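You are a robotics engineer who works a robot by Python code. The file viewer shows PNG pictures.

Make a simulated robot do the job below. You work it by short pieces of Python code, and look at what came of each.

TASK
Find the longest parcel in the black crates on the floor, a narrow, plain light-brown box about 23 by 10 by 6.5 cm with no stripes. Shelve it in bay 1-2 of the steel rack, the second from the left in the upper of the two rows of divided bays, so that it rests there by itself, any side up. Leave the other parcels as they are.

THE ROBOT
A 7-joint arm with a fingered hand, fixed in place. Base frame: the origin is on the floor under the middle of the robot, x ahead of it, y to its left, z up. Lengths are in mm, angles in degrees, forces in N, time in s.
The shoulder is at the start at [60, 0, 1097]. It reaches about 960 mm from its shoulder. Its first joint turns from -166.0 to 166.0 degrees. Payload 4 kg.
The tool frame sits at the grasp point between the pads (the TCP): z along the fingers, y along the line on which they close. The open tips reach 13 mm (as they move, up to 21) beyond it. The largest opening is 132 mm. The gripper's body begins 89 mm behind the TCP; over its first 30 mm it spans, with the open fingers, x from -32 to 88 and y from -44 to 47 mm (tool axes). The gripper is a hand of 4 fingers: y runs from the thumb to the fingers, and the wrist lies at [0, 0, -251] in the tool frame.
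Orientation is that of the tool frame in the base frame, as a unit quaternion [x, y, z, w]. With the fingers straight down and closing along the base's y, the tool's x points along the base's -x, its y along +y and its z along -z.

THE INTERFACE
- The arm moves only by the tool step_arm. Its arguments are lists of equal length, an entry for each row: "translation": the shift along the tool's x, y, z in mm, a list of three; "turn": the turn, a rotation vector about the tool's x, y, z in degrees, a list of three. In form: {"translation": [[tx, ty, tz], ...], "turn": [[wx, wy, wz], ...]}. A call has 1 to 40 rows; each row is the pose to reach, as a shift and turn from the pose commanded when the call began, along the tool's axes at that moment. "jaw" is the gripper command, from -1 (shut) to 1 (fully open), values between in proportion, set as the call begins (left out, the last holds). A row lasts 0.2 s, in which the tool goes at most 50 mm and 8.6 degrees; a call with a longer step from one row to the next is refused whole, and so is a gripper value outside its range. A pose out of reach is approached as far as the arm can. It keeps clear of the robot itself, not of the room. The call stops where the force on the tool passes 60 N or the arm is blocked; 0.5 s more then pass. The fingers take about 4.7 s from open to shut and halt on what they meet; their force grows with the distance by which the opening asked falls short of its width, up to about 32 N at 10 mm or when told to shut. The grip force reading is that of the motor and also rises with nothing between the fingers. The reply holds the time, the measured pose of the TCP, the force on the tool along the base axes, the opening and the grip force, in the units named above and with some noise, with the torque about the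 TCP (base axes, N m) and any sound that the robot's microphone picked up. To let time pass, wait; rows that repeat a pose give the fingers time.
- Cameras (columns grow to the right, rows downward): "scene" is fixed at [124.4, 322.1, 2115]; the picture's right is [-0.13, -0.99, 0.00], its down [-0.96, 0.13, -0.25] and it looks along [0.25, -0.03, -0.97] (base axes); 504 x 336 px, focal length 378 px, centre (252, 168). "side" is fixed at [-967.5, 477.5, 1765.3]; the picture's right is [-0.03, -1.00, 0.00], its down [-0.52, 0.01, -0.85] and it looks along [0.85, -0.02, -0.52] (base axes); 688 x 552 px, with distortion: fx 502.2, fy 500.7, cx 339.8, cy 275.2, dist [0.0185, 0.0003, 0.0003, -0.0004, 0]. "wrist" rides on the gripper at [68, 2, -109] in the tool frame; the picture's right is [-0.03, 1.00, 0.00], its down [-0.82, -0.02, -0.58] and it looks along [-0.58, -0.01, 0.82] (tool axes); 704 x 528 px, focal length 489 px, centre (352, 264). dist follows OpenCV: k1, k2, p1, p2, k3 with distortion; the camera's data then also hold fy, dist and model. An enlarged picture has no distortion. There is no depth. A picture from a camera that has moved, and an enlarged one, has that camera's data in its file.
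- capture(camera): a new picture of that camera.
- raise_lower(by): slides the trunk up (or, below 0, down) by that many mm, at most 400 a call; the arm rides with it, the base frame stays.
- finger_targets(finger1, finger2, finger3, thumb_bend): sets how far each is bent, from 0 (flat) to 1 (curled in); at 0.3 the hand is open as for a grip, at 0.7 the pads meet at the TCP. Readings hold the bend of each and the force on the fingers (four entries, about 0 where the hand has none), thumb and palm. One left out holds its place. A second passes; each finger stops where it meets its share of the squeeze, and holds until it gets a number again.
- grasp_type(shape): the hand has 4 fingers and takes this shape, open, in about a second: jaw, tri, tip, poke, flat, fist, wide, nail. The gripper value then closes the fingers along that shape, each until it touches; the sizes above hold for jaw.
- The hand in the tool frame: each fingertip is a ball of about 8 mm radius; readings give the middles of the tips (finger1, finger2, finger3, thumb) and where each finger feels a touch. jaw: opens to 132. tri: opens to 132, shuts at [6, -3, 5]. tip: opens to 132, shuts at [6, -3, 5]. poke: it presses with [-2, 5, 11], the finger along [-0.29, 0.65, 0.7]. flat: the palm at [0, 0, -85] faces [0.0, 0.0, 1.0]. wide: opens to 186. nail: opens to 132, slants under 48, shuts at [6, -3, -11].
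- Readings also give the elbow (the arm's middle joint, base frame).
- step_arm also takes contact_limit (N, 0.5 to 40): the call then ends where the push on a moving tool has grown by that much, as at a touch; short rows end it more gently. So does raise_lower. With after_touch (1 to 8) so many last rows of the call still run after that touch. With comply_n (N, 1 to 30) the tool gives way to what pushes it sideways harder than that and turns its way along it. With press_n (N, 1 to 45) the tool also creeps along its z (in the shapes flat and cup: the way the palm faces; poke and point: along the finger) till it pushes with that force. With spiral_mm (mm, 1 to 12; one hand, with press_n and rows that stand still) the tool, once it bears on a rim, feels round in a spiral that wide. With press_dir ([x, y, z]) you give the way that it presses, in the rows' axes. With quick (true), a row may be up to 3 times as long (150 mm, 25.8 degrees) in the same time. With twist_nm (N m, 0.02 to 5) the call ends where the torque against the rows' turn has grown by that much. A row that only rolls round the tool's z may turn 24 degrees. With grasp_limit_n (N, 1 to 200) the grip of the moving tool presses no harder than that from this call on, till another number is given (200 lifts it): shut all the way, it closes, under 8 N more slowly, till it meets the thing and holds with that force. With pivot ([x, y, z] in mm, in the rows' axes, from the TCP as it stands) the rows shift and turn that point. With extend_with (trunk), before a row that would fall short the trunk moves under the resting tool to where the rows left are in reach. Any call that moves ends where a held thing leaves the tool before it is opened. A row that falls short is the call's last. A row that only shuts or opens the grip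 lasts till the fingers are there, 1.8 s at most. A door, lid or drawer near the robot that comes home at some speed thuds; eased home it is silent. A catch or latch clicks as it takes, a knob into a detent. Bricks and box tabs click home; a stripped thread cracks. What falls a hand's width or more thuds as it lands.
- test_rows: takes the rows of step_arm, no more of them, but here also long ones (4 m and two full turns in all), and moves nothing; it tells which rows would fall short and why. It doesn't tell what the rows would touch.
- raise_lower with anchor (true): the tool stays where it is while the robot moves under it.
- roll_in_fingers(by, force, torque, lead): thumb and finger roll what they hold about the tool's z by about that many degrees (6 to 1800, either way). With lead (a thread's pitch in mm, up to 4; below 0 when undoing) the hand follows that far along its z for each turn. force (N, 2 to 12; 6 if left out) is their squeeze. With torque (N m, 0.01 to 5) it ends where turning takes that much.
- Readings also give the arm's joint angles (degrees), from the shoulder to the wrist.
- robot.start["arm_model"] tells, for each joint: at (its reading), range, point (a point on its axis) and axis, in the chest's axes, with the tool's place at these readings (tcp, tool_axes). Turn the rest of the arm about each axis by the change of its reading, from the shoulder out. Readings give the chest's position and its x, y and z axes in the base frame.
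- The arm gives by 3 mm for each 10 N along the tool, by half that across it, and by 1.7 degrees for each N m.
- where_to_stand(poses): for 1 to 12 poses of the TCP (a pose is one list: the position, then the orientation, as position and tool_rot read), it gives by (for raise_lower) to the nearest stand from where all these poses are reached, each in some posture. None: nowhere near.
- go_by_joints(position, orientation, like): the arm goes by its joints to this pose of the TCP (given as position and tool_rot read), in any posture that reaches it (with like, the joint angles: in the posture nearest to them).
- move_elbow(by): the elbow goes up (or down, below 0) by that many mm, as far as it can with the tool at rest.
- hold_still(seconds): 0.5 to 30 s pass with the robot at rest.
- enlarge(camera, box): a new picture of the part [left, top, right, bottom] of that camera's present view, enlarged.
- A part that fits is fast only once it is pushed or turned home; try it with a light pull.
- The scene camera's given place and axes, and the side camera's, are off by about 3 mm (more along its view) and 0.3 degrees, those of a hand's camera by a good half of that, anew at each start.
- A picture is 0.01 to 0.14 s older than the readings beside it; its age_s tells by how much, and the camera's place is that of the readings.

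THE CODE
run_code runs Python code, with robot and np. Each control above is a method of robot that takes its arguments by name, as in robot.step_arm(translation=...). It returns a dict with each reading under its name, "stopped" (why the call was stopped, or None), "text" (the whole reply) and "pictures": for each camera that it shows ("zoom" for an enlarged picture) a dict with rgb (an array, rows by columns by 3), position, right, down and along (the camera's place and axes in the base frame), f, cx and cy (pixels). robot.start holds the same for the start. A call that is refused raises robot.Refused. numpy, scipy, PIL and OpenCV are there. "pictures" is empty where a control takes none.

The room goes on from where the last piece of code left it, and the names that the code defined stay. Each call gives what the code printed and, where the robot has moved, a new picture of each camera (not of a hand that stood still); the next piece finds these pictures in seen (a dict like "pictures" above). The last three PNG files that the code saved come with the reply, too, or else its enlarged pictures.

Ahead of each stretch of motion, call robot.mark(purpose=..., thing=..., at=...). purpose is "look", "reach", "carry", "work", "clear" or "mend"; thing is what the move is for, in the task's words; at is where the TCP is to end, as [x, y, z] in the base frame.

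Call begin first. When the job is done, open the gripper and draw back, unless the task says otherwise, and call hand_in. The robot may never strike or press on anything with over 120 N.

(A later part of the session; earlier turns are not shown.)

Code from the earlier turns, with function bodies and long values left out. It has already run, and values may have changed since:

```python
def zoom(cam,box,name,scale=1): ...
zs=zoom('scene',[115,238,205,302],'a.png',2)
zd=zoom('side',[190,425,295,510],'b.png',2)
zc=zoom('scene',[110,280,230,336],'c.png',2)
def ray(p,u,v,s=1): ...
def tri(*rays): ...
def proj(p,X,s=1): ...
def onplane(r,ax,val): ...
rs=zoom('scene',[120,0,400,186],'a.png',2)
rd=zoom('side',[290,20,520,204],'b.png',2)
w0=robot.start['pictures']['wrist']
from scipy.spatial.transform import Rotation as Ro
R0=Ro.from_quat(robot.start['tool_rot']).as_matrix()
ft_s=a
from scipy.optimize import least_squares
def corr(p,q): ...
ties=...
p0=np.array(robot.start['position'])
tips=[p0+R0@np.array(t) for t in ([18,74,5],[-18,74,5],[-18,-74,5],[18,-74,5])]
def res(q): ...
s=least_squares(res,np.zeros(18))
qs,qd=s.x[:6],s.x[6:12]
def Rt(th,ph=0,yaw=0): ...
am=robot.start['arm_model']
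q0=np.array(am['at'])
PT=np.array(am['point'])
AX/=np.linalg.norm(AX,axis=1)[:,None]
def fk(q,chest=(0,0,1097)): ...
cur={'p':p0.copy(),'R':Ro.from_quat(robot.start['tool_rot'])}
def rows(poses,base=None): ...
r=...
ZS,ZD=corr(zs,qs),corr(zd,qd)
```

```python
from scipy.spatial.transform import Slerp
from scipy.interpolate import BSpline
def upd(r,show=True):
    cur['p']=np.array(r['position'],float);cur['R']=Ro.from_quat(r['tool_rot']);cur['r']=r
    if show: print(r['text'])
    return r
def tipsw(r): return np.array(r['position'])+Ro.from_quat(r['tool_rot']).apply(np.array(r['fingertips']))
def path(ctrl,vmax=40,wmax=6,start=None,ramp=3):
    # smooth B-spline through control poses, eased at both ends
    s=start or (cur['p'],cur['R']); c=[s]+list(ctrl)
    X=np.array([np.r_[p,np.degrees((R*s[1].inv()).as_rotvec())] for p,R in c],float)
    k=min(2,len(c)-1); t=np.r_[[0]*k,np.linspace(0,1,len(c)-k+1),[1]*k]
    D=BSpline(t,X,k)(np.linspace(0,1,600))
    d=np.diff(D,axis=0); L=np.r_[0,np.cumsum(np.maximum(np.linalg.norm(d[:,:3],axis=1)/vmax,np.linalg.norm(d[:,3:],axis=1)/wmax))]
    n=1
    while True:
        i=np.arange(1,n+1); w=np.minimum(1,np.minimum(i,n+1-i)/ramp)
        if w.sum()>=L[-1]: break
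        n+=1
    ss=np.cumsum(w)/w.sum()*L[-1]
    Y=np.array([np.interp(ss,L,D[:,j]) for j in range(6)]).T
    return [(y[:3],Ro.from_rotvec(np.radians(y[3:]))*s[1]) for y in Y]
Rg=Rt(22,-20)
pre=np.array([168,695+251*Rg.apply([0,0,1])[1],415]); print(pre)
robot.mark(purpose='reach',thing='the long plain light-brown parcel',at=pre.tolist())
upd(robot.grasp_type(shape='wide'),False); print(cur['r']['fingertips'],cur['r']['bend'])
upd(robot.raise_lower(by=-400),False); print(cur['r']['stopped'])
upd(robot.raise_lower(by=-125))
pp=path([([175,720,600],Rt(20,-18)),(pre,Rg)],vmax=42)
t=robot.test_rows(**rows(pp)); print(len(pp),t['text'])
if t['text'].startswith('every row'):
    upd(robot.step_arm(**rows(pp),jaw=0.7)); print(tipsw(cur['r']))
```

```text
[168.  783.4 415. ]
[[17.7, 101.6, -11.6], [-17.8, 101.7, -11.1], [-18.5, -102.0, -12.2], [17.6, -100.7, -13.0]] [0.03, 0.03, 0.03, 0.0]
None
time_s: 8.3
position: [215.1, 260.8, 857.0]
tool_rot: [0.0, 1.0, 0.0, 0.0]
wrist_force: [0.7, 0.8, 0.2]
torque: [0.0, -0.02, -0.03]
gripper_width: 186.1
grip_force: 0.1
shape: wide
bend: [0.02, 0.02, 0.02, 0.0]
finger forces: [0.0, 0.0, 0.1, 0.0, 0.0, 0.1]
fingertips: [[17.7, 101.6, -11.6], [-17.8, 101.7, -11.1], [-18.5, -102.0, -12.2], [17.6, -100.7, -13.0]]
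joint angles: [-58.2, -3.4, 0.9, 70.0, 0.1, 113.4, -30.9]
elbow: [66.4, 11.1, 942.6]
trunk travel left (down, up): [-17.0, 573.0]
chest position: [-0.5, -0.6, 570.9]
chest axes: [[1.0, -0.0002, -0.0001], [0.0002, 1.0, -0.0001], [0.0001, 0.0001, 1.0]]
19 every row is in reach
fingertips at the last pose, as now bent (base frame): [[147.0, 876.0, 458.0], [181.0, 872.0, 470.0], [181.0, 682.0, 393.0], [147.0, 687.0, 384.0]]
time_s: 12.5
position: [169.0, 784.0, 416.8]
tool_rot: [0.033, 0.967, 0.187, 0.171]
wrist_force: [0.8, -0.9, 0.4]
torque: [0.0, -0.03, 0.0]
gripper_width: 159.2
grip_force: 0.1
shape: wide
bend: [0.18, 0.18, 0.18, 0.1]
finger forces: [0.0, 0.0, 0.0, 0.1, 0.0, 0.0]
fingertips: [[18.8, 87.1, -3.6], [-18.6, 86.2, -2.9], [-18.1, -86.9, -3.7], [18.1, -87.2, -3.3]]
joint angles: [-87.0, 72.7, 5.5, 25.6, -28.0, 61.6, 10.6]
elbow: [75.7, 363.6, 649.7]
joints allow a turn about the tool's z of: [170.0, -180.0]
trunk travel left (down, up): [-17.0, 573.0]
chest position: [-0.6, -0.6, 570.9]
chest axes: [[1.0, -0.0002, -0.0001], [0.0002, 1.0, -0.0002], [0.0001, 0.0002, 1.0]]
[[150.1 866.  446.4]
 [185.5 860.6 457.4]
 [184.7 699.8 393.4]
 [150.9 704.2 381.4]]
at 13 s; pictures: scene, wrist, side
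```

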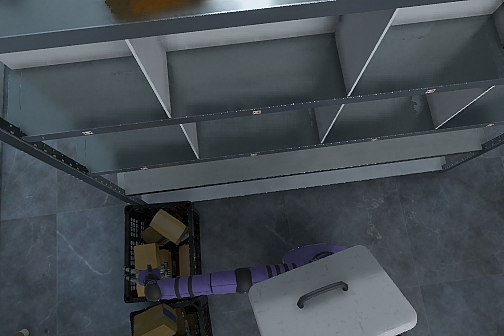

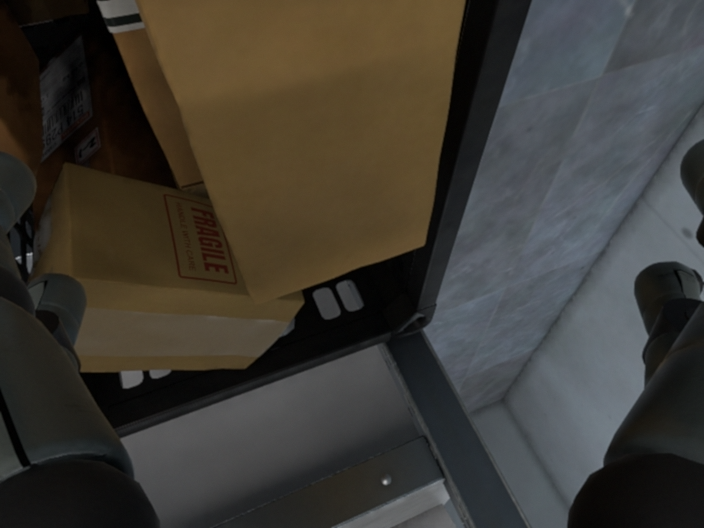

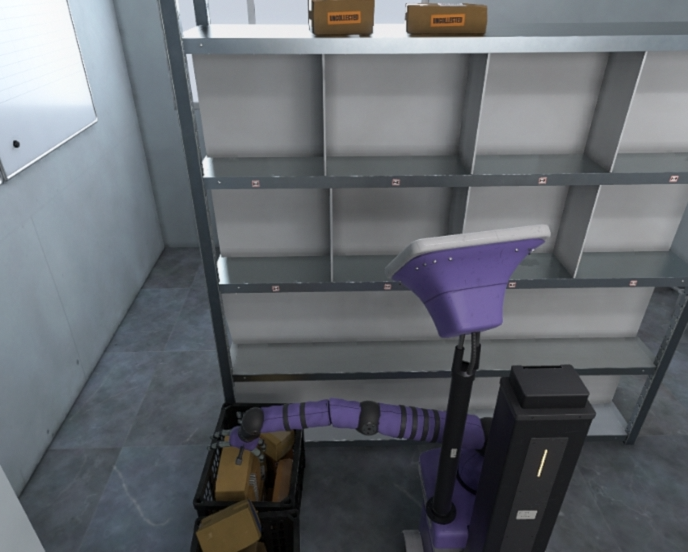

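```python
w1=seen['wrist']
for k,a,b,c in [('FL',(234,85),(468,135),(425,245)),('FR',(454,55),(816,127),(255,304)),('stfar',(528,120),(884,368),(180,188)),('frlow',(690,73),(1128,468),(66,164))]:
    print(k,tri(ray(ZS,*a,2),ray(w1,*c))[0],tri(ray(ZS,*a,2),ray(ZD,*b,2),ray(w1,*c)))
for uv in [(425,245),(447,120),(465,5),(255,304),(190,140),(138,5)]: print(uv,onplane(ray(w1,*uv),2,353),onplane(ray(w1,*uv),2,349))
b=zoom('side',[195,400,305,510],'b.png',2)
for X in tipsw(cur['r']): print(proj(corr(b,qd),X,2))
a=zoom('scene',[112,238,202,302],'a.png',2)
for X in tipsw(cur['r']): print(proj(corr(a,qs),X,2))
```

```text
FL [279.2 847.4 356.9] (array([278.9, 846.9, 356.7]), [np.float64(1.300258634205824), np.float64(1.0719848793754756), np.float64(2.1404906429373005)])
FR [280.5 752.2 354.9] (array([280.5, 751.8, 354.6]), [np.float64(1.2552944264649233), np.float64(0.8330282110958042), np.float64(2.0863030999785876)])
stfar [253.3 736.3 288.4] (array([253.4, 735.8, 288.1]), [np.float64(0.4909623062430008), np.float64(0.9197583966686458), np.float64(1.2866444870392348)])
frlow [270.  674.6 222.3] (array([270.2, 674. , 222.3]), [np.float64(0.9414709301776195), np.float64(1.0975204928813158), np.float64(1.4848527504575864)])
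(425, 245) [285.7 852.  353. ] [292.1 854.7 349. ]
(447, 120) [199.8 852.5 353. ] [203.6 855.3 349. ]
(465, 5) [152.2 852.  353. ] [154.7 854.7 349. ]
(255, 304) [284.4 753.8 353. ] [290.7 753.7 349. ]
(190, 140) [175.  752.5 353. ] [178.1 752.4 349. ]
(138, 5) [130.4 752.4 353. ] [132.2 752.3 349. ]
b.png (548, 688, 3) 2509.7 791.1 -623.6
[283.7 474.8]
[316.4 364.8]
[821.4 487. ]
[800.3 594.6]
a.png (336, 504, 3) 1984.6 750.8 -367.5
[165.3 404.2]
[165.7 312.9]
[598.4 262.7]
[599.9 346.5]
at 13 s; pictures: b.png, a.png
```

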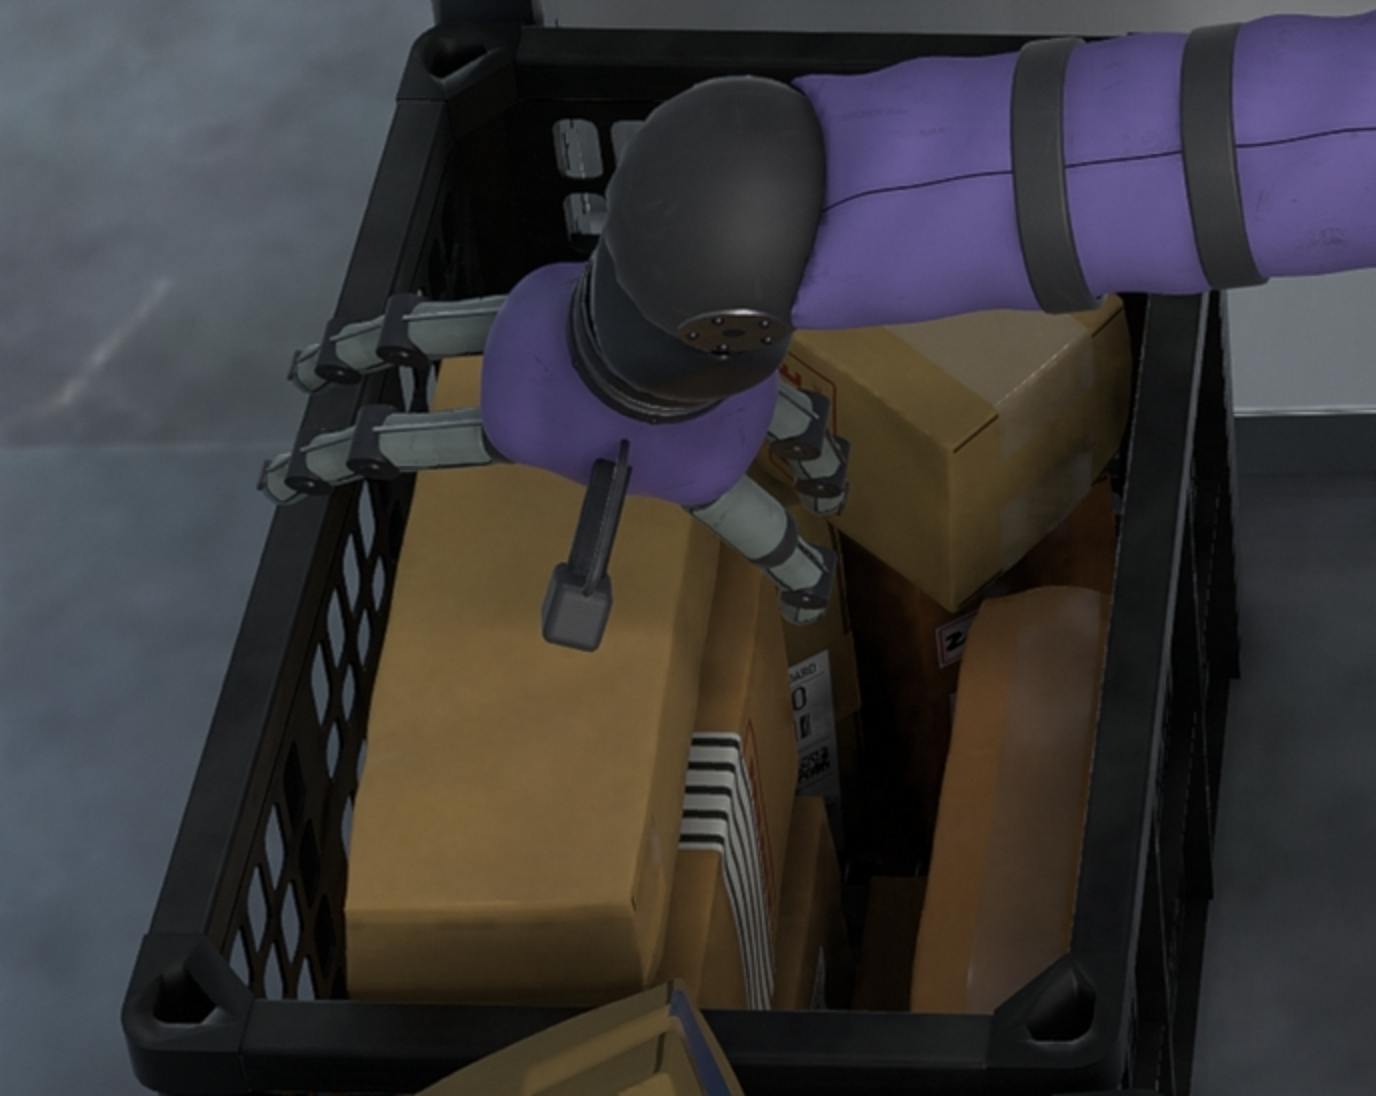

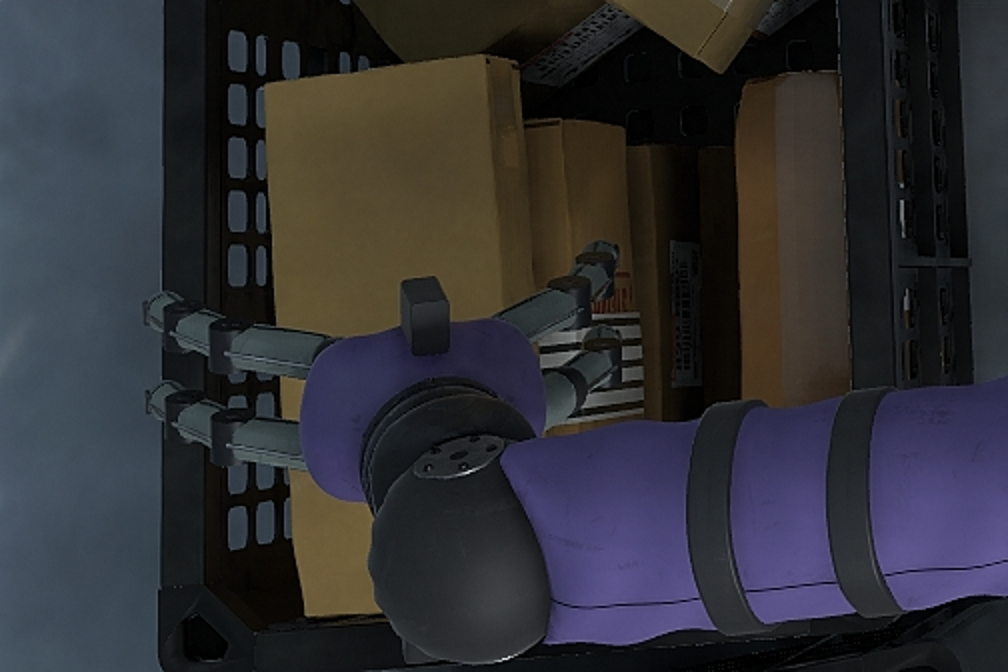

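```python
RD=corr(rd,qd)
for ch in ([(695,610),(617,720),(583,800),(570,848)],[(853,610),(912,715),(937,797),(938,845)]):
    J=np.array([R0.T@(onplane(ray(RD,*uv,2),0,x)-p0) for uv,x in zip(ch,(196.6,187,188,196.6))]); d=np.diff(J,axis=0)
    print(J[:,1:].tolist(),np.hypot(d[:,1],d[:,2]),np.degrees(np.arctan2(d[:,1],d[:,2])))
for uv in [(775,596),(828,596),(778,545),(830,545),(830,518)]: print([R0.T@(onplane(ray(RD,*uv,2),0,x)-p0) for x in (135,115)])
```

```text
[[29.85768154432685, -88.44718947015622], [58.887674483224714, -48.93153122489889], [70.43777482335196, -17.034998663019678], [73.61187733157578, 5.261156064352463]] [49.  33.9 22.5] [36.3 19.9  8.1]
[[-31.213890863810633, -88.03235630246468], [-56.1464387461167, -49.98688542123932], [-69.794356840712, -17.03616053903852], [-74.50229708308291, 5.368920159482741]] [45.5 35.7 22.9] [-33.2 -22.5 -11.9]
[array([  79.6,   10.8, -109. ]), array([  99.6,   14.5, -114. ])]
[array([  79.6,   -8.5, -108.8]), array([  99.6,   -4.5, -113.8])]
[array([  79.6,   11.2, -127.1]), array([  99.6,   14.9, -131.7])]
[array([  79.6,   -7.6, -126.9]), array([  99.6,   -3.6, -131.6])]
[array([  79.6,   -6.7, -136.4]), array([  99.6,   -2.7, -140.9])]
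at 13 s; pictures: none, as the robot has not moved
```

```python
def gp(th,z,yw=695,x=168):
    R=Rt(th,-20); return np.array([x,yw+251*R.apply([0,0,1])[1],z]),R
robot.mark(purpose='reach',thing='the long plain light-brown parcel',at=gp(30,328)[0].tolist())
pp=path([gp(30,378)],vmax=20,wmax=3,ramp=2)
upd(robot.step_arm(**rows(pp),jaw=1),False); print(cur['r']['stopped'],cur['r']['fingertips'])
upd(robot.finger_targets(finger1=0.45,finger2=0.45)); print(tipsw(cur['r']))
b=zoom('side',[195,400,305,510],'b.png',2)
a=zoom('scene',[112,238,202,302],'a.png',2)
```

```text
None [[18.4, 101.0, -12.1], [-18.5, 101.2, -11.3], [-17.7, -101.5, -12.8], [17.1, -100.8, -14.0]]
time_s: 15.0
position: [167.1, 813.4, 377.9]
tool_rot: [0.046, 0.951, 0.256, 0.168]
wrist_force: [0.4, 0.0, 0.7]
mean force: [0.09, 0.08, 0.13]
torque: [0.0, 0.01, -0.01]
gripper_width: 150.4
grip_force: 0.0
shape: fingers
bend: [0.37, 0.37, 0.02, 0.0]
finger forces: [0.1, 0.0, 0.1, 0.0, 0.1, 0.1]
fingertips: [[17.7, 63.3, 6.2], [-17.6, 63.0, 7.5], [-17.7, -101.5, -12.8], [17.1, -100.8, -14.0]]
joint angles: [-87.6, 74.7, 2.9, 30.8, -30.0, 47.5, 18.3]
elbow: [70.6, 366.1, 635.2]
trunk travel left (down, up): [-17.0, 573.0]
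chest position: [-0.6, -0.6, 570.9]
chest axes: [[1.0, -0.0002, -0.0001], [0.0002, 1.0, -0.0002], [0.0001, 0.0002, 1.0]]
[[152.7 874.1 399.4]
 [186.3 868.4 408.7]
 [179.2 716.5 342.6]
 [146.1 722.6 333.6]]
b.png (548, 688, 3) 2509.7 791.1 -623.6
a.png (336, 504, 3) 1984.6 750.8 -367.5
at 15 s; pictures: scene, wrist, side, b.png, a.png
```

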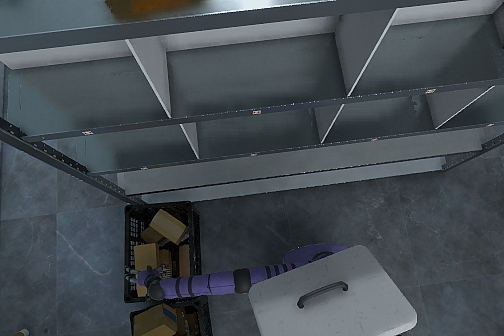

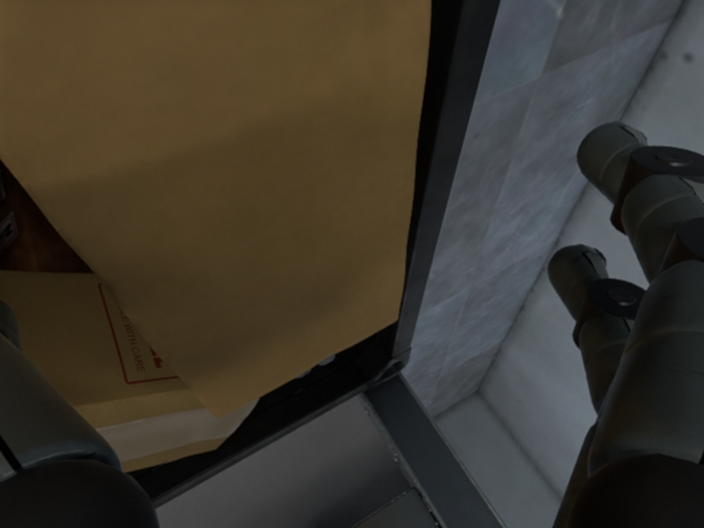

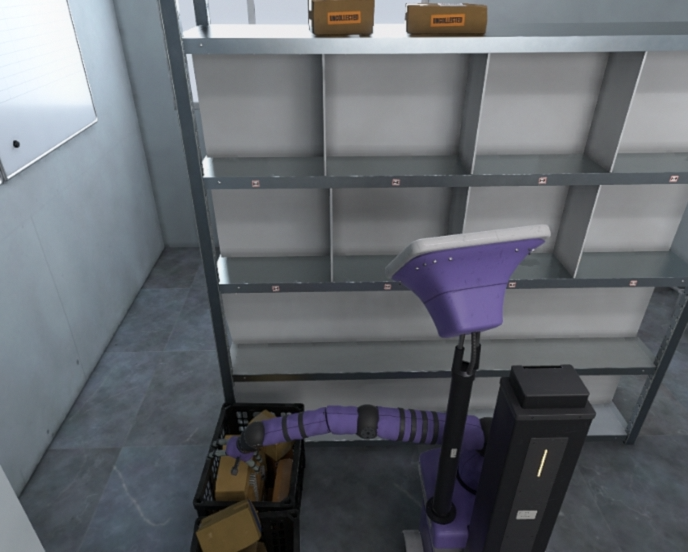

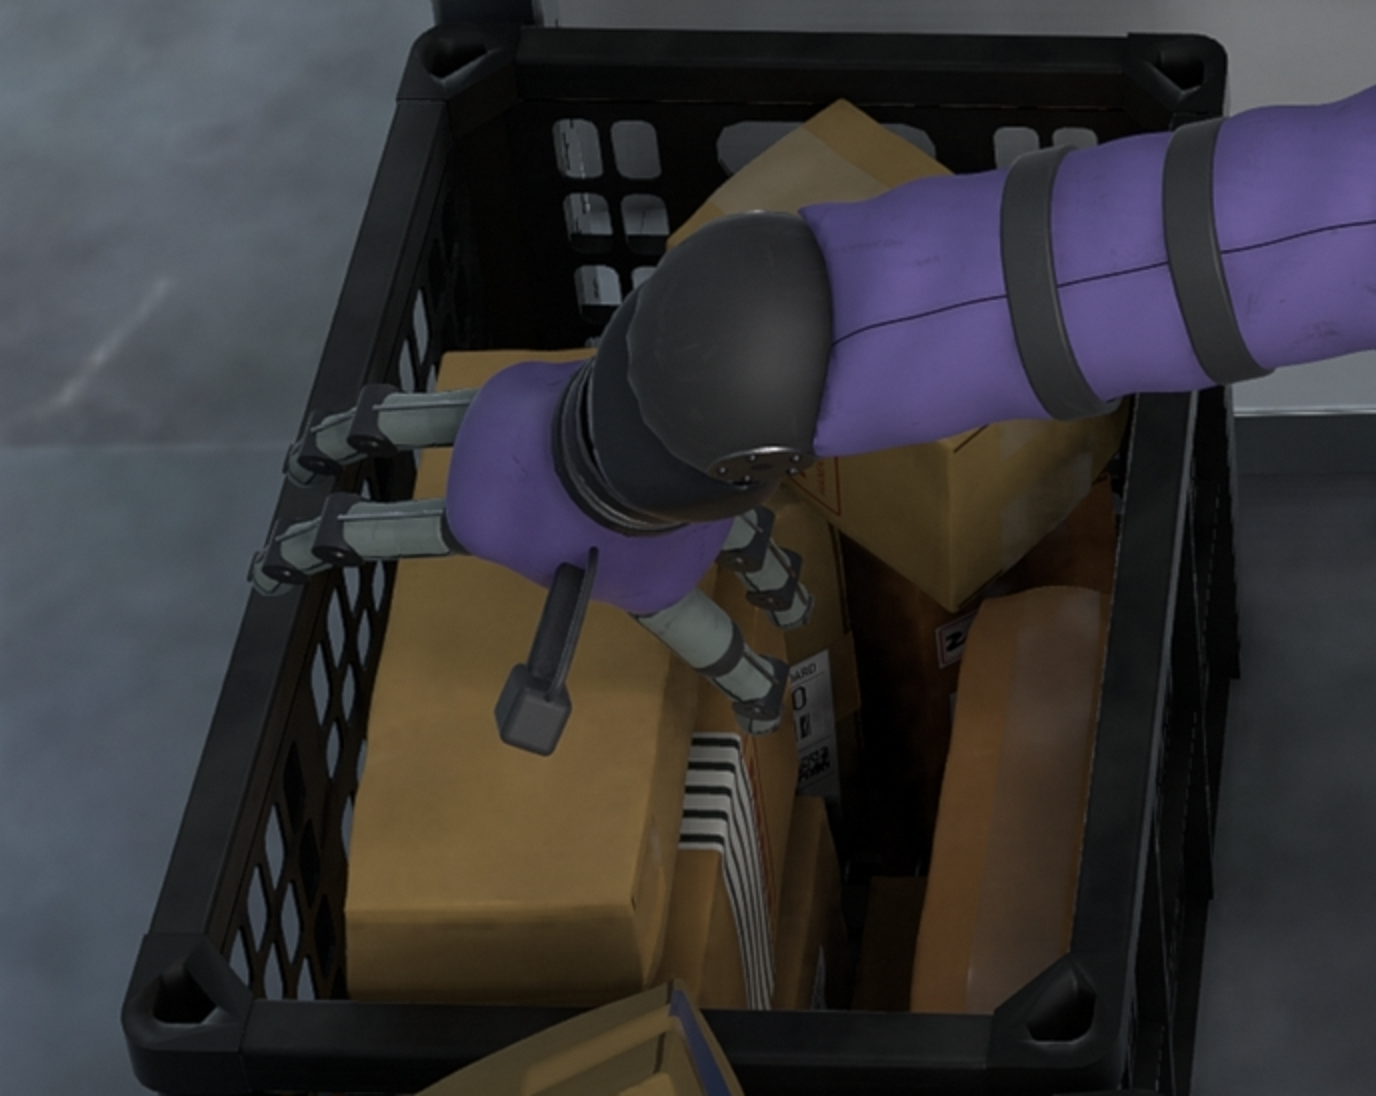

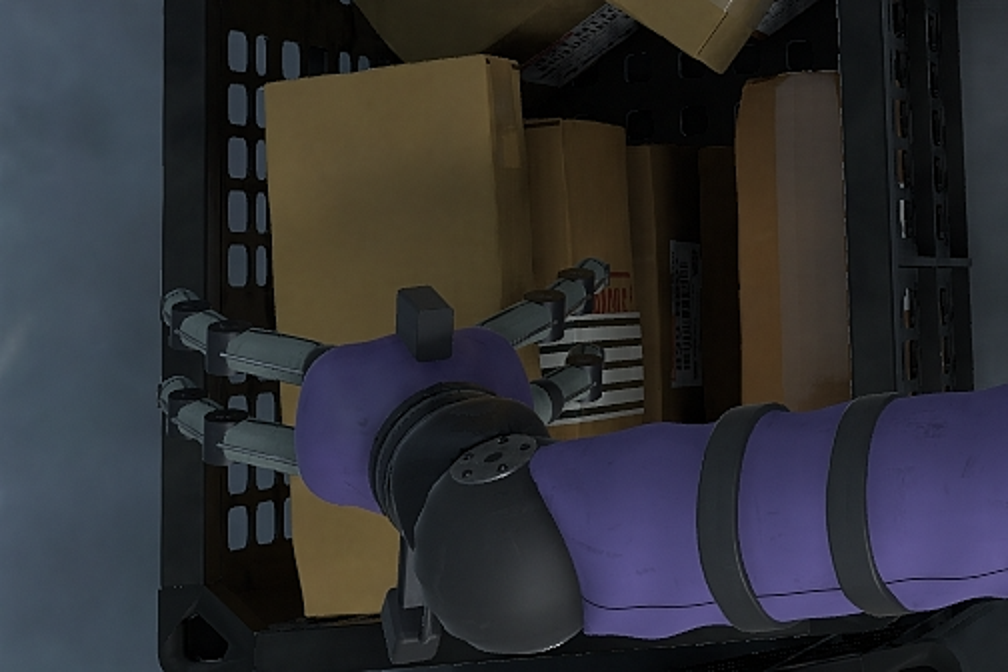

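```python
r=robot.capture(camera='wrist'); print(r['text']); w2=r['pictures']['wrist']
if 'fingertips' in r: print(tipsw(r))
for k,a_,b_,c,d in [('FL',(234,85),(468,135),(425,245),(398,320)),('FR',(454,55),(816,127),(255,304),(222,419))]:
    print(k,tri(ray(w1,*c),ray(w2,*d))[0],tri(ray(ZS,*a_,2),ray(ZD,*b_,2),ray(w1,*c),ray(w2,*d)))
for uv in [(398,320),(415,190),(432,5),(222,419),(90,270),(3,165)]: print(uv,onplane(ray(w2,*uv),2,355))
B=corr(b,qd)
def ontool(r_,x):
    o=cur['R'].inv().apply(r_[0]-cur['p']);d=cur['R'].inv().apply(r_[1]);return onplane((o,d),0,x)
J=np.array([ontool(ray(B,*uv,2),x) for uv,x in [((338,555),27),((286,574),26),((272,577),18)]]);print(J)
J=np.array([ontool(ray(w2,*uv),x) for uv,x in [((676,158),9),((608,152),18),((622,299),-9),((578,272),-18)]]);print(J)
```

```text
taken
FL [277.5 848.2 358.1] (array([278.7, 847.2, 357.1]), [np.float64(1.747924990455989), np.float64(1.4455146462531125), np.float64(1.6886633548301568), np.float64(1.2610495510205941)])
FR [275.3 754.6 359.2] (array([280.4, 752.5, 355.7]), [np.float64(2.143276278169375), np.float64(1.8115250483497534), np.float64(1.300475241285703), np.float64(2.8298731987149592)])
(398, 320) [284.7 850.4 355. ]
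(415, 190) [190.3 851.7 355. ]
(432, 5) [125.6 850.4 355. ]
(222, 419) [286.1 754.4 355. ]
(90, 270) [162.5 751.8 355. ]
(3, 165) [127.3 751.9 355. ]
[[ 27.   57.3 -47.7]
 [ 26.   64.4 -13.1]
 [ 18.   62.4  17.1]]
[[  9.   96.4  27.2]
 [ 18.   67.3  11.7]
 [ -9.   66.5 -15.8]
 [-18.   66.7   7.8]]
at 15 s; pictures: none, as the robot has not moved
```

```python
upd(robot.finger_targets(finger1=0.48,finger2=0.48)); print(tipsw(cur['r']))
```

```text
time_s: 15.9
position: [167.1, 813.4, 378.0]
tool_rot: [0.046, 0.951, 0.256, 0.168]
wrist_force: [0.4, -0.4, 0.4]
mean force: [-0.07, -0.2, 0.05]
torque: [-0.02, 0.01, -0.03]
gripper_width: 132.3
grip_force: 0.1
shape: fingers
bend: [0.48, 0.48, 0.02, 0.0]
finger forces: [0.0, 0.1, 0.1, 0.0, 0.0, 0.0]
fingertips: [[18.7, 44.5, 4.6], [-18.2, 44.3, 4.6], [-17.7, -101.5, -12.8], [17.1, -100.8, -14.0]]
joint angles: [-87.6, 74.7, 2.9, 30.8, -30.0, 47.5, 18.3]
elbow: [70.6, 366.1, 635.2]
trunk travel left (down, up): [-17.0, 573.0]
chest position: [-0.6, -0.6, 570.9]
chest axes: [[1.0, -0.0002, -0.0001], [0.0002, 1.0, -0.0002], [0.0001, 0.0002, 1.0]]
[[151.2 857.3 391.1]
 [185.8 850.7 401.9]
 [179.2 716.5 342.7]
 [146.1 722.6 333.7]]
at 16 s; pictures: scene, wrist, side
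```

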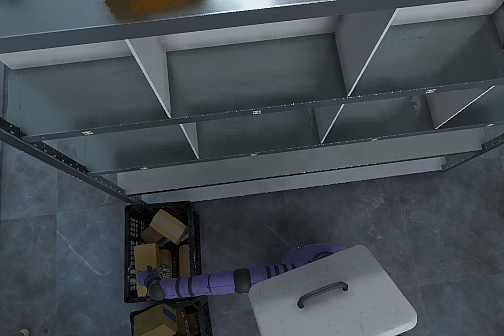

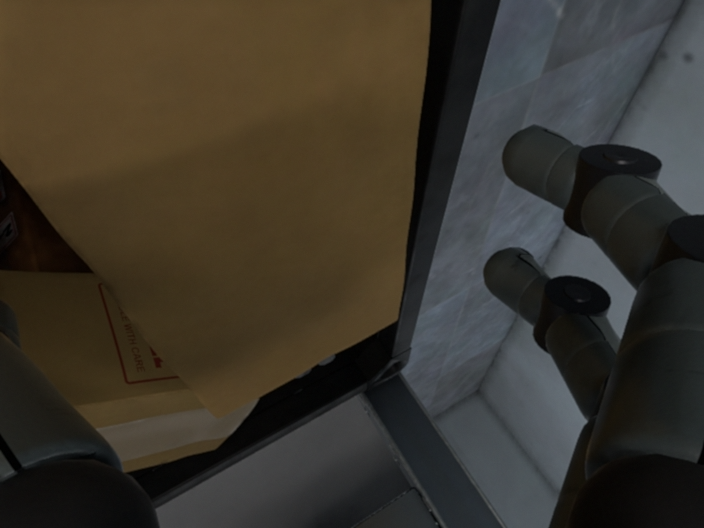

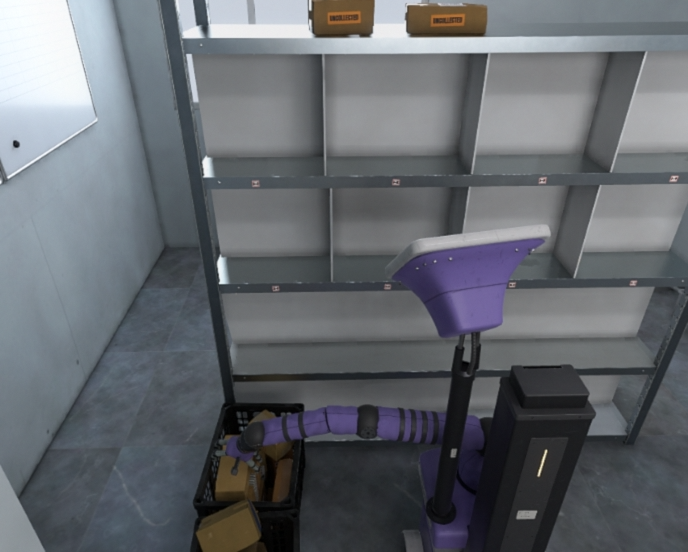

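```python
def R2(th,ph=-20): return Ro.from_euler('y',ph,degrees=True)*Ro.from_euler('x',th,degrees=True)*Ro.from_quat([0,1,0,0])
FT=np.array([0,44.5,4.6])
def gp2(th,zf,yw=698,xf=162):
    R=R2(th); f=R.apply(FT)
    return np.array([xf-f[0],yw+251*R.apply([0,0,1])[1],zf-f[2]]),R
ft=np.array(cur['r']['fingertips'])
print('thumb k1',ontool(ray(B,725,660,2),18))
c=[gp2(29.6,385),gp2(29.5,360),gp2(29.0,343)]
for p,R in c+[gp2(16.5,338)]: print(p,(p+R.apply(ft)).round(1).tolist())
pp=path(c,vmax=5,wmax=2.5,ramp=2)
t=robot.test_rows(**rows(pp)); print(len(pp),t['text'])
if t['text'].startswith('every row'):
    robot.mark(purpose='reach',thing='the long plain light-brown parcel',at=c[-1][0].tolist())
    upd(robot.step_arm(**rows(pp),contact_limit=6)); print(tipsw(cur['r']))
    b=zoom('side',[195,400,305,510],'b.png',2)
    a=zoom('scene',[112,238,202,302],'a.png',2)
```

```text
thumb k1 [ 18.  -77.5 -45.1]
[168.1 822.  368.1] [[144.4, 862.9, 378.6], [179.1, 862.8, 391.1], [198.1, 727.4, 337.5], [164.9, 727.4, 326.9]]
[168.1 821.6 343.2] [[144.4, 862.6, 353.6], [179.1, 862.4, 366.1], [198.0, 727.0, 312.7], [164.9, 727.0, 302.1]]
[168.  819.7 326.5] [[144.4, 860.8, 336.6], [179.1, 860.7, 349.1], [197.6, 724.7, 296.8], [164.5, 724.7, 286.2]]
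[164.8 769.3 330.3] [[144.4, 813.3, 331.6], [179.1, 813.1, 344.2], [187.1, 668.3, 320.8], [153.9, 668.7, 310.1]]
13 every row is in reach
fingertips at the last pose, as now bent (base frame): [[145.0, 861.0, 335.0], [179.0, 861.0, 347.0], [198.0, 723.0, 295.0], [164.0, 724.0, 284.0]]
time_s: 19.0
position: [168.0, 818.3, 326.2]
tool_rot: [-0.047, 0.954, 0.247, 0.163]
wrist_force: [0.1, -2.6, 3.8]
torque: [-0.12, 0.1, 0.08]
gripper_width: 132.6
grip_force: 2.3
shape: fingers
bend: [0.48, 0.48, 0.02, 0.0]
finger forces: [0.1, 0.1, 0.0, 0.1, 3.7, 0.0]
fingertips: [[18.7, 44.5, 4.6], [-18.2, 44.3, 4.6], [-17.7, -101.5, -12.8], [17.1, -100.8, -14.0]]
touch: [-, -, -, [18.5, -38.9, -70.9]]
joint angles: [-85.8, 80.6, 6.1, 26.9, -29.9, 44.4, 5.9]
elbow: [81.9, 370.0, 594.2]
joints allow a turn about the tool's z of: [170.0, -180.0]
trunk travel left (down, up): [-17.0, 573.0]
chest position: [-0.6, -0.7, 570.9]
chest axes: [[1.0, -0.0002, 0.0], [0.0002, 1.0, 0.0001], [0.0, -0.0001, 1.0]]
[[144.1 859.2 336.4]
 [178.9 859.4 348.7]
 [198.3 723.6 296.4]
 [165.  723.3 286.1]]
b.png (548, 688, 3) 2509.7 791.1 -623.6
a.png (336, 504, 3) 1984.6 750.8 -367.5
at 19 s; pictures: scene, wrist, side, b.png, a.png
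```

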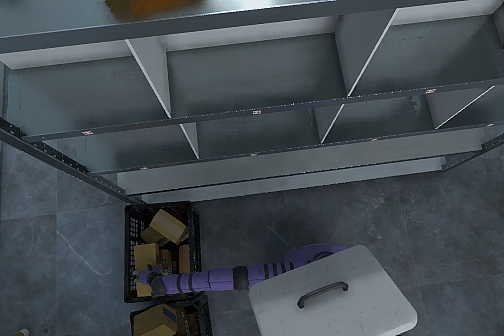

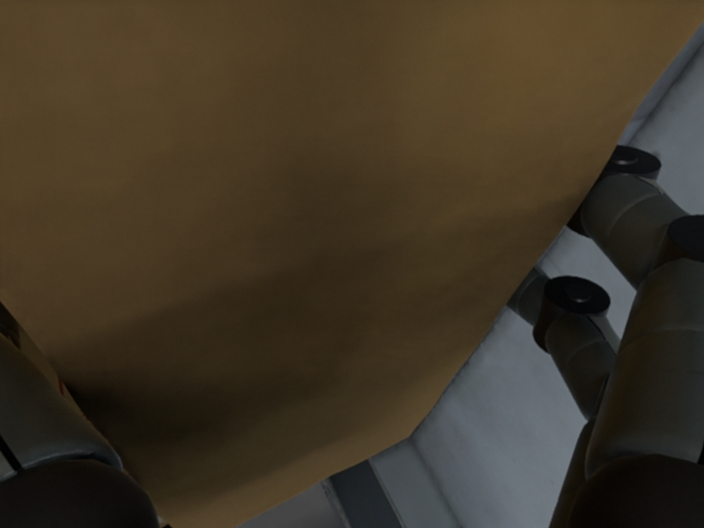

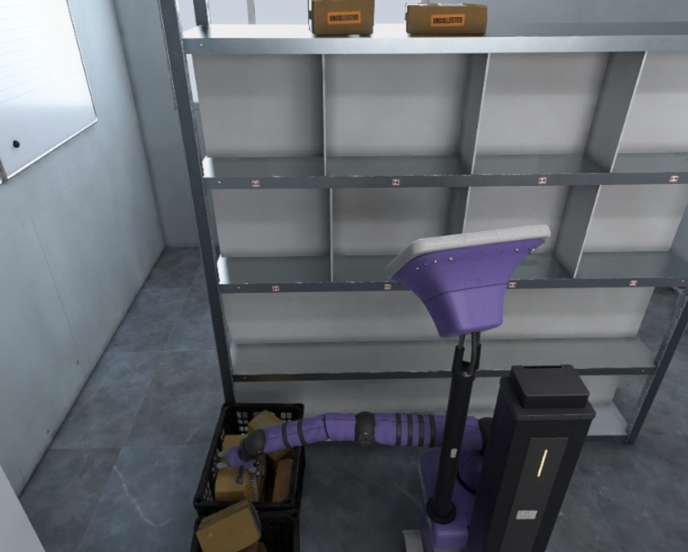

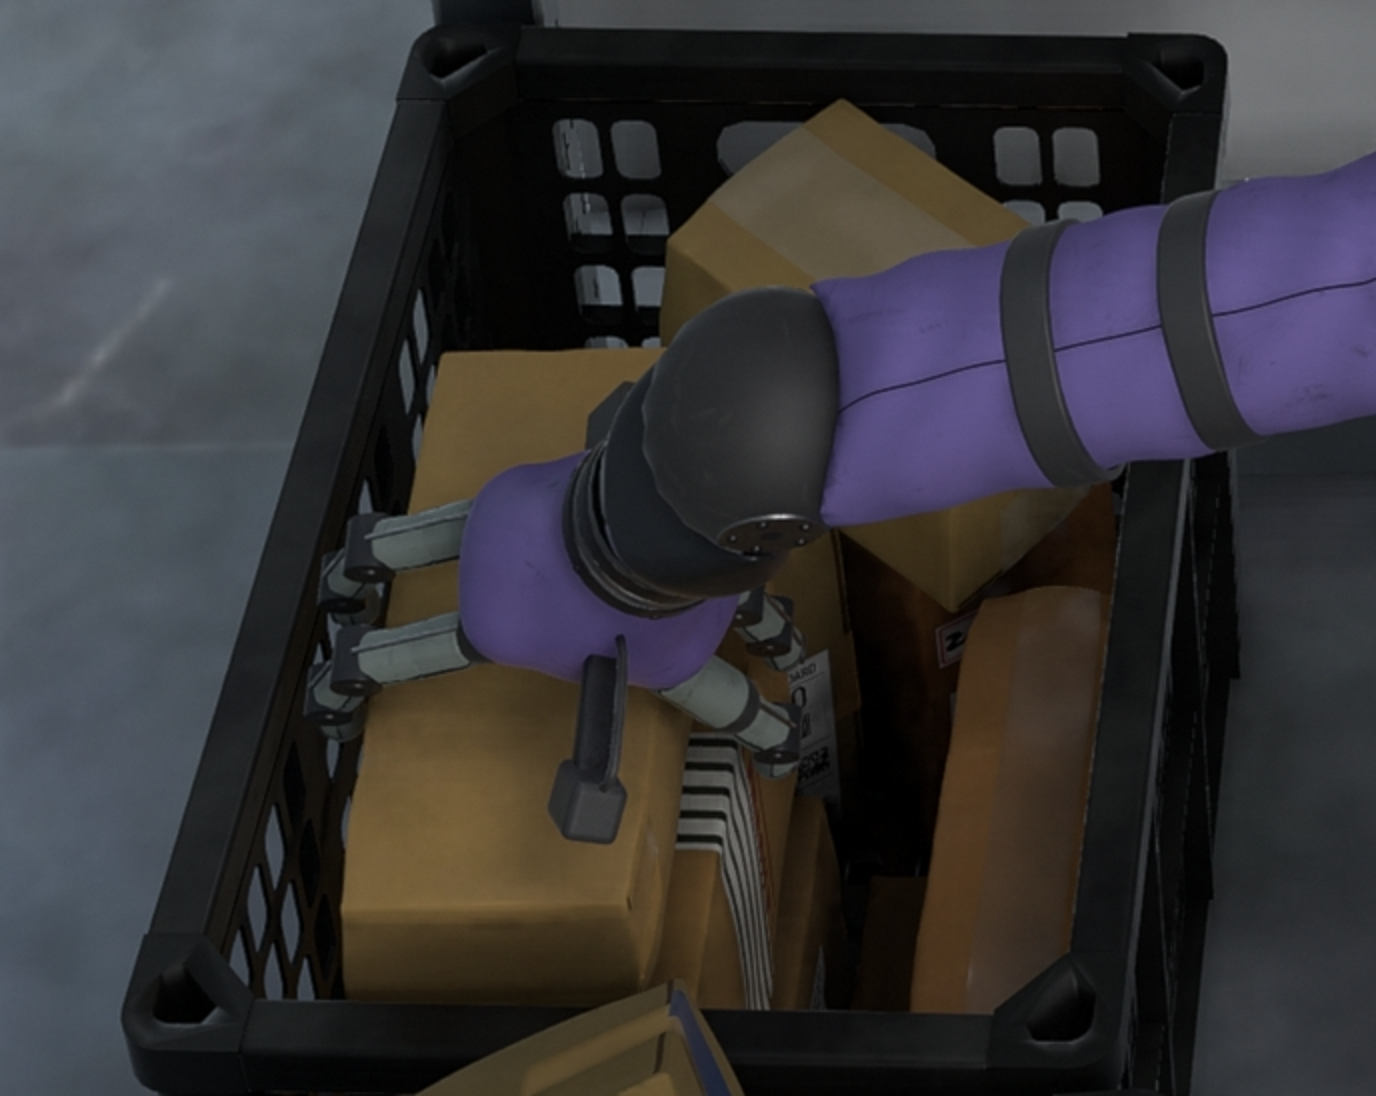

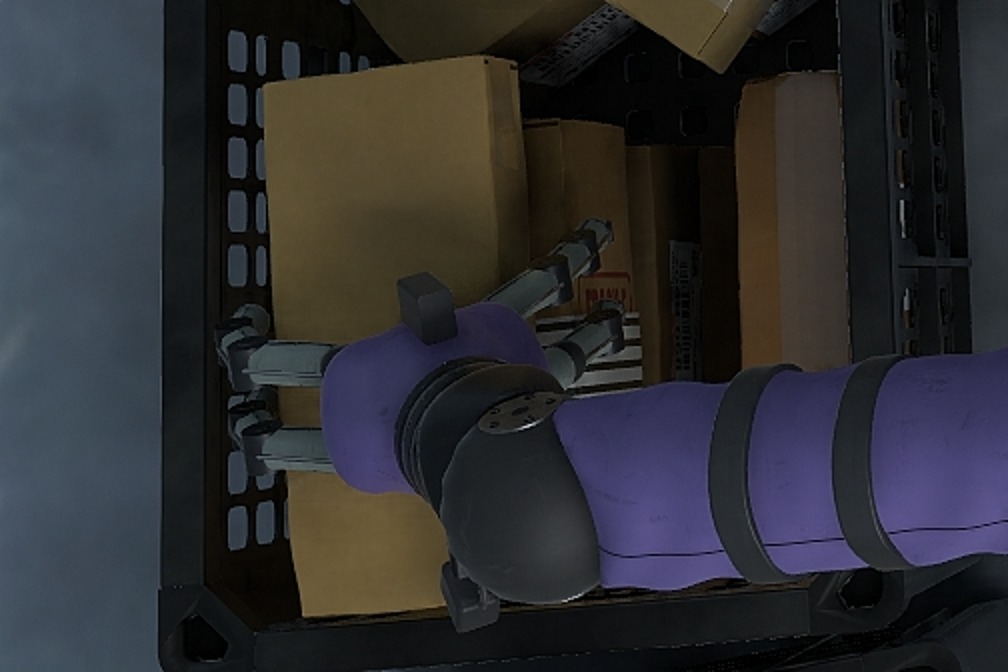

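```python
c=[gp2(23,341),gp2(16.5,339)]
pp=path(c,vmax=5,wmax=2,ramp=2)
t=robot.test_rows(**rows(pp)); print(len(pp),t['text'])
if t['text'].startswith('every row'):
    robot.mark(purpose='work',thing='the long plain light-brown parcel (draw it within gripping reach)',at=c[-1][0].tolist())
    upd(robot.step_arm(**rows(pp),contact_limit=18)); print(tipsw(cur['r']))
    b=zoom('side',[195,400,305,510],'b.png',2)
    a=zoom('scene',[112,238,202,302],'a.png',2)
```

```text
11 every row is in reach
fingertips at the last pose, as now bent (base frame): [[145.0, 815.0, 331.0], [179.0, 814.0, 344.0], [186.0, 668.0, 321.0], [152.0, 669.0, 309.0]]
time_s: 21.7
position: [165.0, 769.6, 329.0]
tool_rot: [-0.021, 0.974, 0.141, 0.174]
wrist_force: [0.8, 1.3, 0.5]
torque: [-0.06, 0.03, 0.0]
gripper_width: 131.9
grip_force: 0.6
shape: fingers
bend: [0.48, 0.49, 0.02, 0.0]
finger forces: [0.0, 1.2, 0.0, 0.0, 0.0, 0.0]
fingertips: [[17.7, 43.9, 4.7], [-17.4, 42.2, 5.4], [-17.7, -101.5, -12.8], [17.1, -100.8, -14.0]]
touch: [-, [-18.8, 36.0, 3.0], -, -]
joint angles: [-87.1, 79.3, 5.8, 25.6, -28.5, 59.8, 6.1]
elbow: [77.2, 367.0, 604.0]
joints allow a turn about the tool's z of: [170.0, -180.0]
trunk travel left (down, up): [-17.0, 573.0]
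chest position: [-0.5, -0.6, 570.9]
chest axes: [[1.0, -0.0002, -0.0001], [0.0002, 1.0, -0.0002], [0.0001, 0.0002, 1.0]]
[[146.  813.2 330.4]
 [179.3 811.5 341.4]
 [186.5 668.5 319.5]
 [153.4 669.1 308.7]]
b.png (548, 688, 3) 2509.7 791.1 -623.6
a.png (336, 504, 3) 1984.6 750.8 -367.5
at 22 s; pictures: scene, wrist, side, b.png, a.png
```

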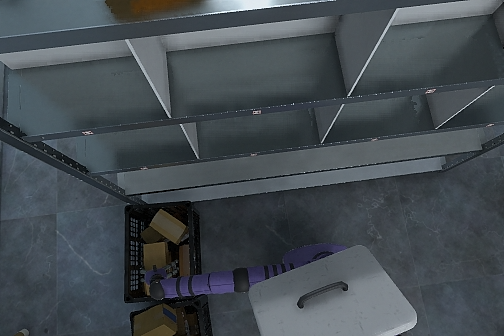

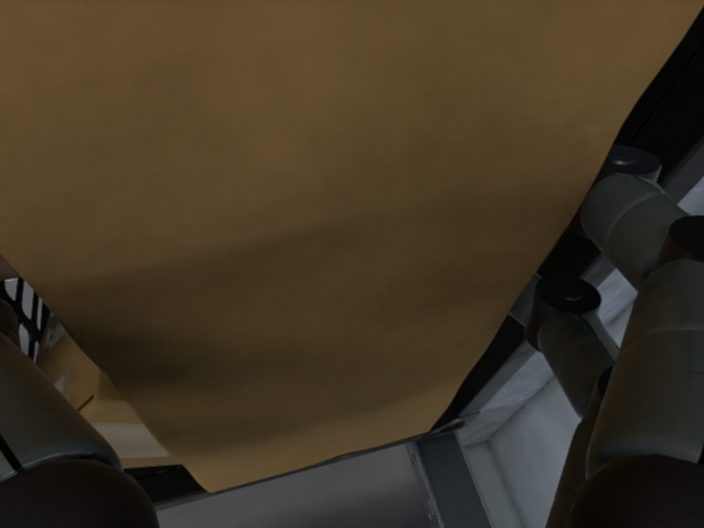

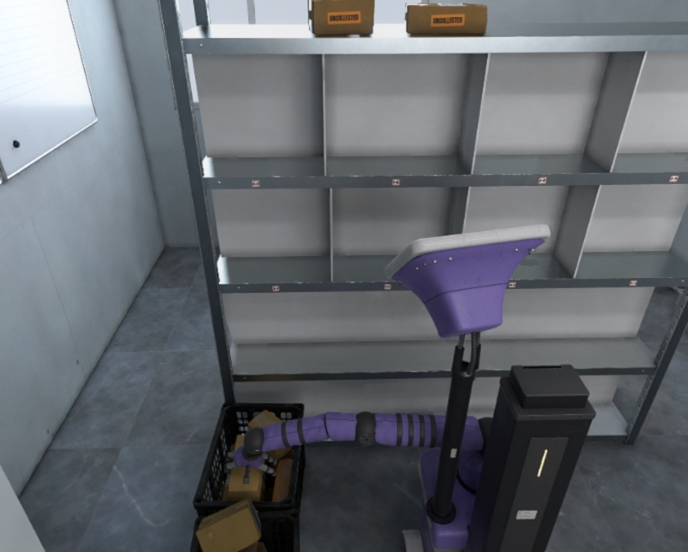

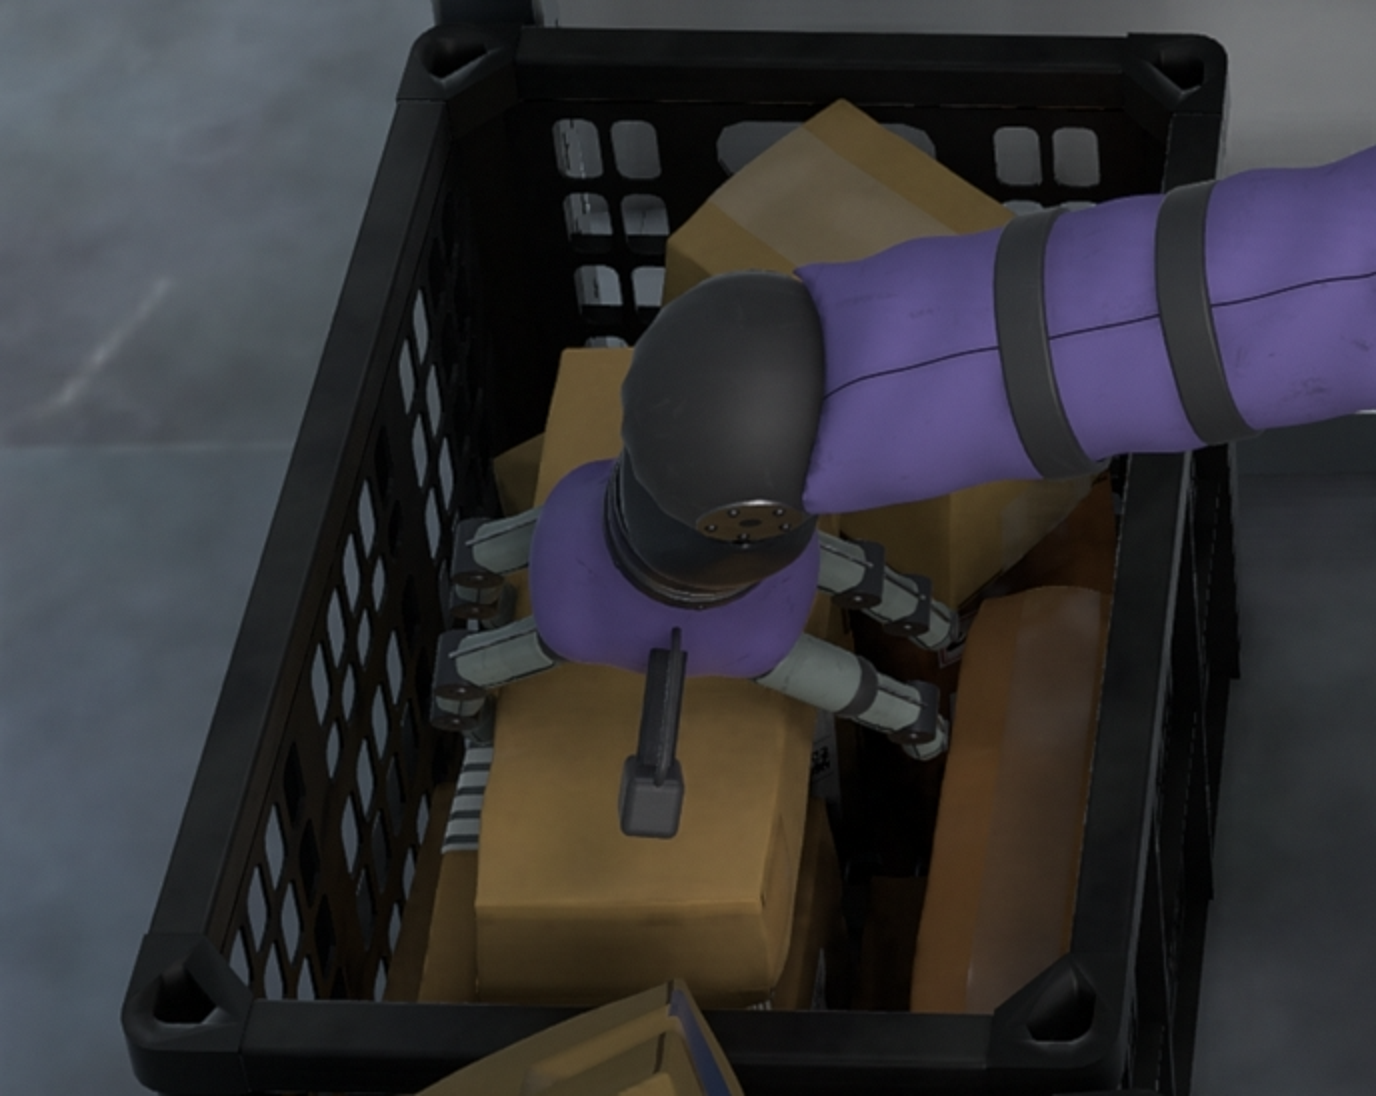

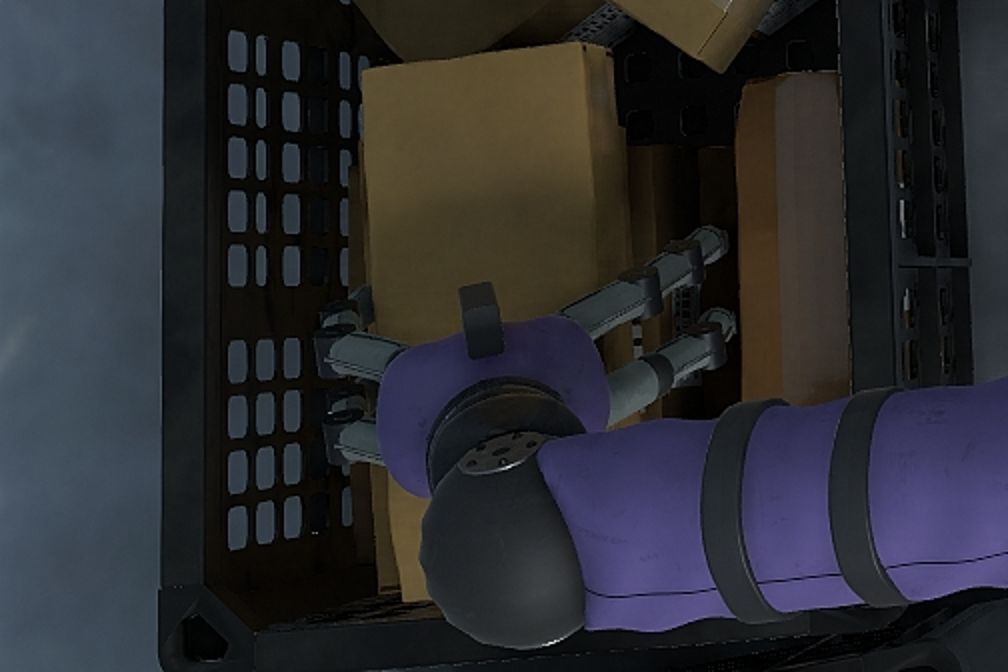

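```python
A_,B_=corr(a,qs),corr(b,qd)
print(tri(ray(A_,362,69,2),ray(B_,563,349,2)),tri(ray(A_,402,601,2),ray(B_,476,906,2)),onplane(ray(A_,580,42,2),2,355),onplane(ray(B_,762,902,2),2,353))
robot.mark(purpose='reach',thing='the long plain light-brown parcel',at=cur['p'].tolist())
upd(robot.finger_targets(finger1=0.7,finger2=0.7,finger3=0.7,thumb_bend=0.7)); print(tipsw(cur['r']))
b=zoom('side',[195,400,305,510],'b.png',2)
a=zoom('scene',[112,238,202,302],'a.png',2)
```

```text
(array([281.2, 804.5, 354.1]), [np.float64(0.04078409480223972), np.float64(0.04078409480232385)]) (array([ 58.4, 800.6, 351.5]), [np.float64(0.5779359127644875), np.float64(0.5779359127650133)]) [280.4 709.3 355. ] [ 56.1 708.8 353. ]
time_s: 23.0
position: [165.0, 767.6, 331.6]
tool_rot: [-0.02, 0.975, 0.136, 0.176]
wrist_force: [-0.3, -3.9, 3.8]
mean force: [-0.44, -2.11, 2.34]
torque: [-0.35, -0.07, -0.03]
gripper_width: 99.1
grip_force: 31.0
shape: fingers
bend: [0.45, 0.45, 0.35, 0.34]
finger forces: [20.0, 9.2, 7.0, 0.0, 24.2, 0.0]
fingertips: [[18.3, 47.5, 7.5], [-17.4, 47.9, 10.1], [-17.5, -66.0, 7.4], [18.4, -64.8, 7.8]]
touch: [[19.2, 51.1, -24.7], [-18.2, 42.8, 6.6], [-18.2, -60.8, 9.1], [17.2, -60.0, 8.9]]
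joint angles: [-87.2, 79.3, 5.8, 25.2, -28.5, 60.7, 6.0]
elbow: [77.2, 367.0, 604.0]
trunk travel left (down, up): [-17.0, 573.0]
chest position: [-0.6, -0.7, 570.9]
chest axes: [[1.0, -0.0002, 0.0], [0.0002, 1.0, 0.0001], [0.0, -0.0001, 1.0]]
[[146.3 815.5 330.7]
 [180.6 816.3 340.9]
 [189.6 706.  314. ]
 [156.  707.5 301.4]]
b.png (548, 688, 3) 2509.7 791.1 -623.6
a.png (336, 504, 3) 1984.6 750.8 -367.5
at 23 s; pictures: scene, wrist, side, b.png, a.png
```

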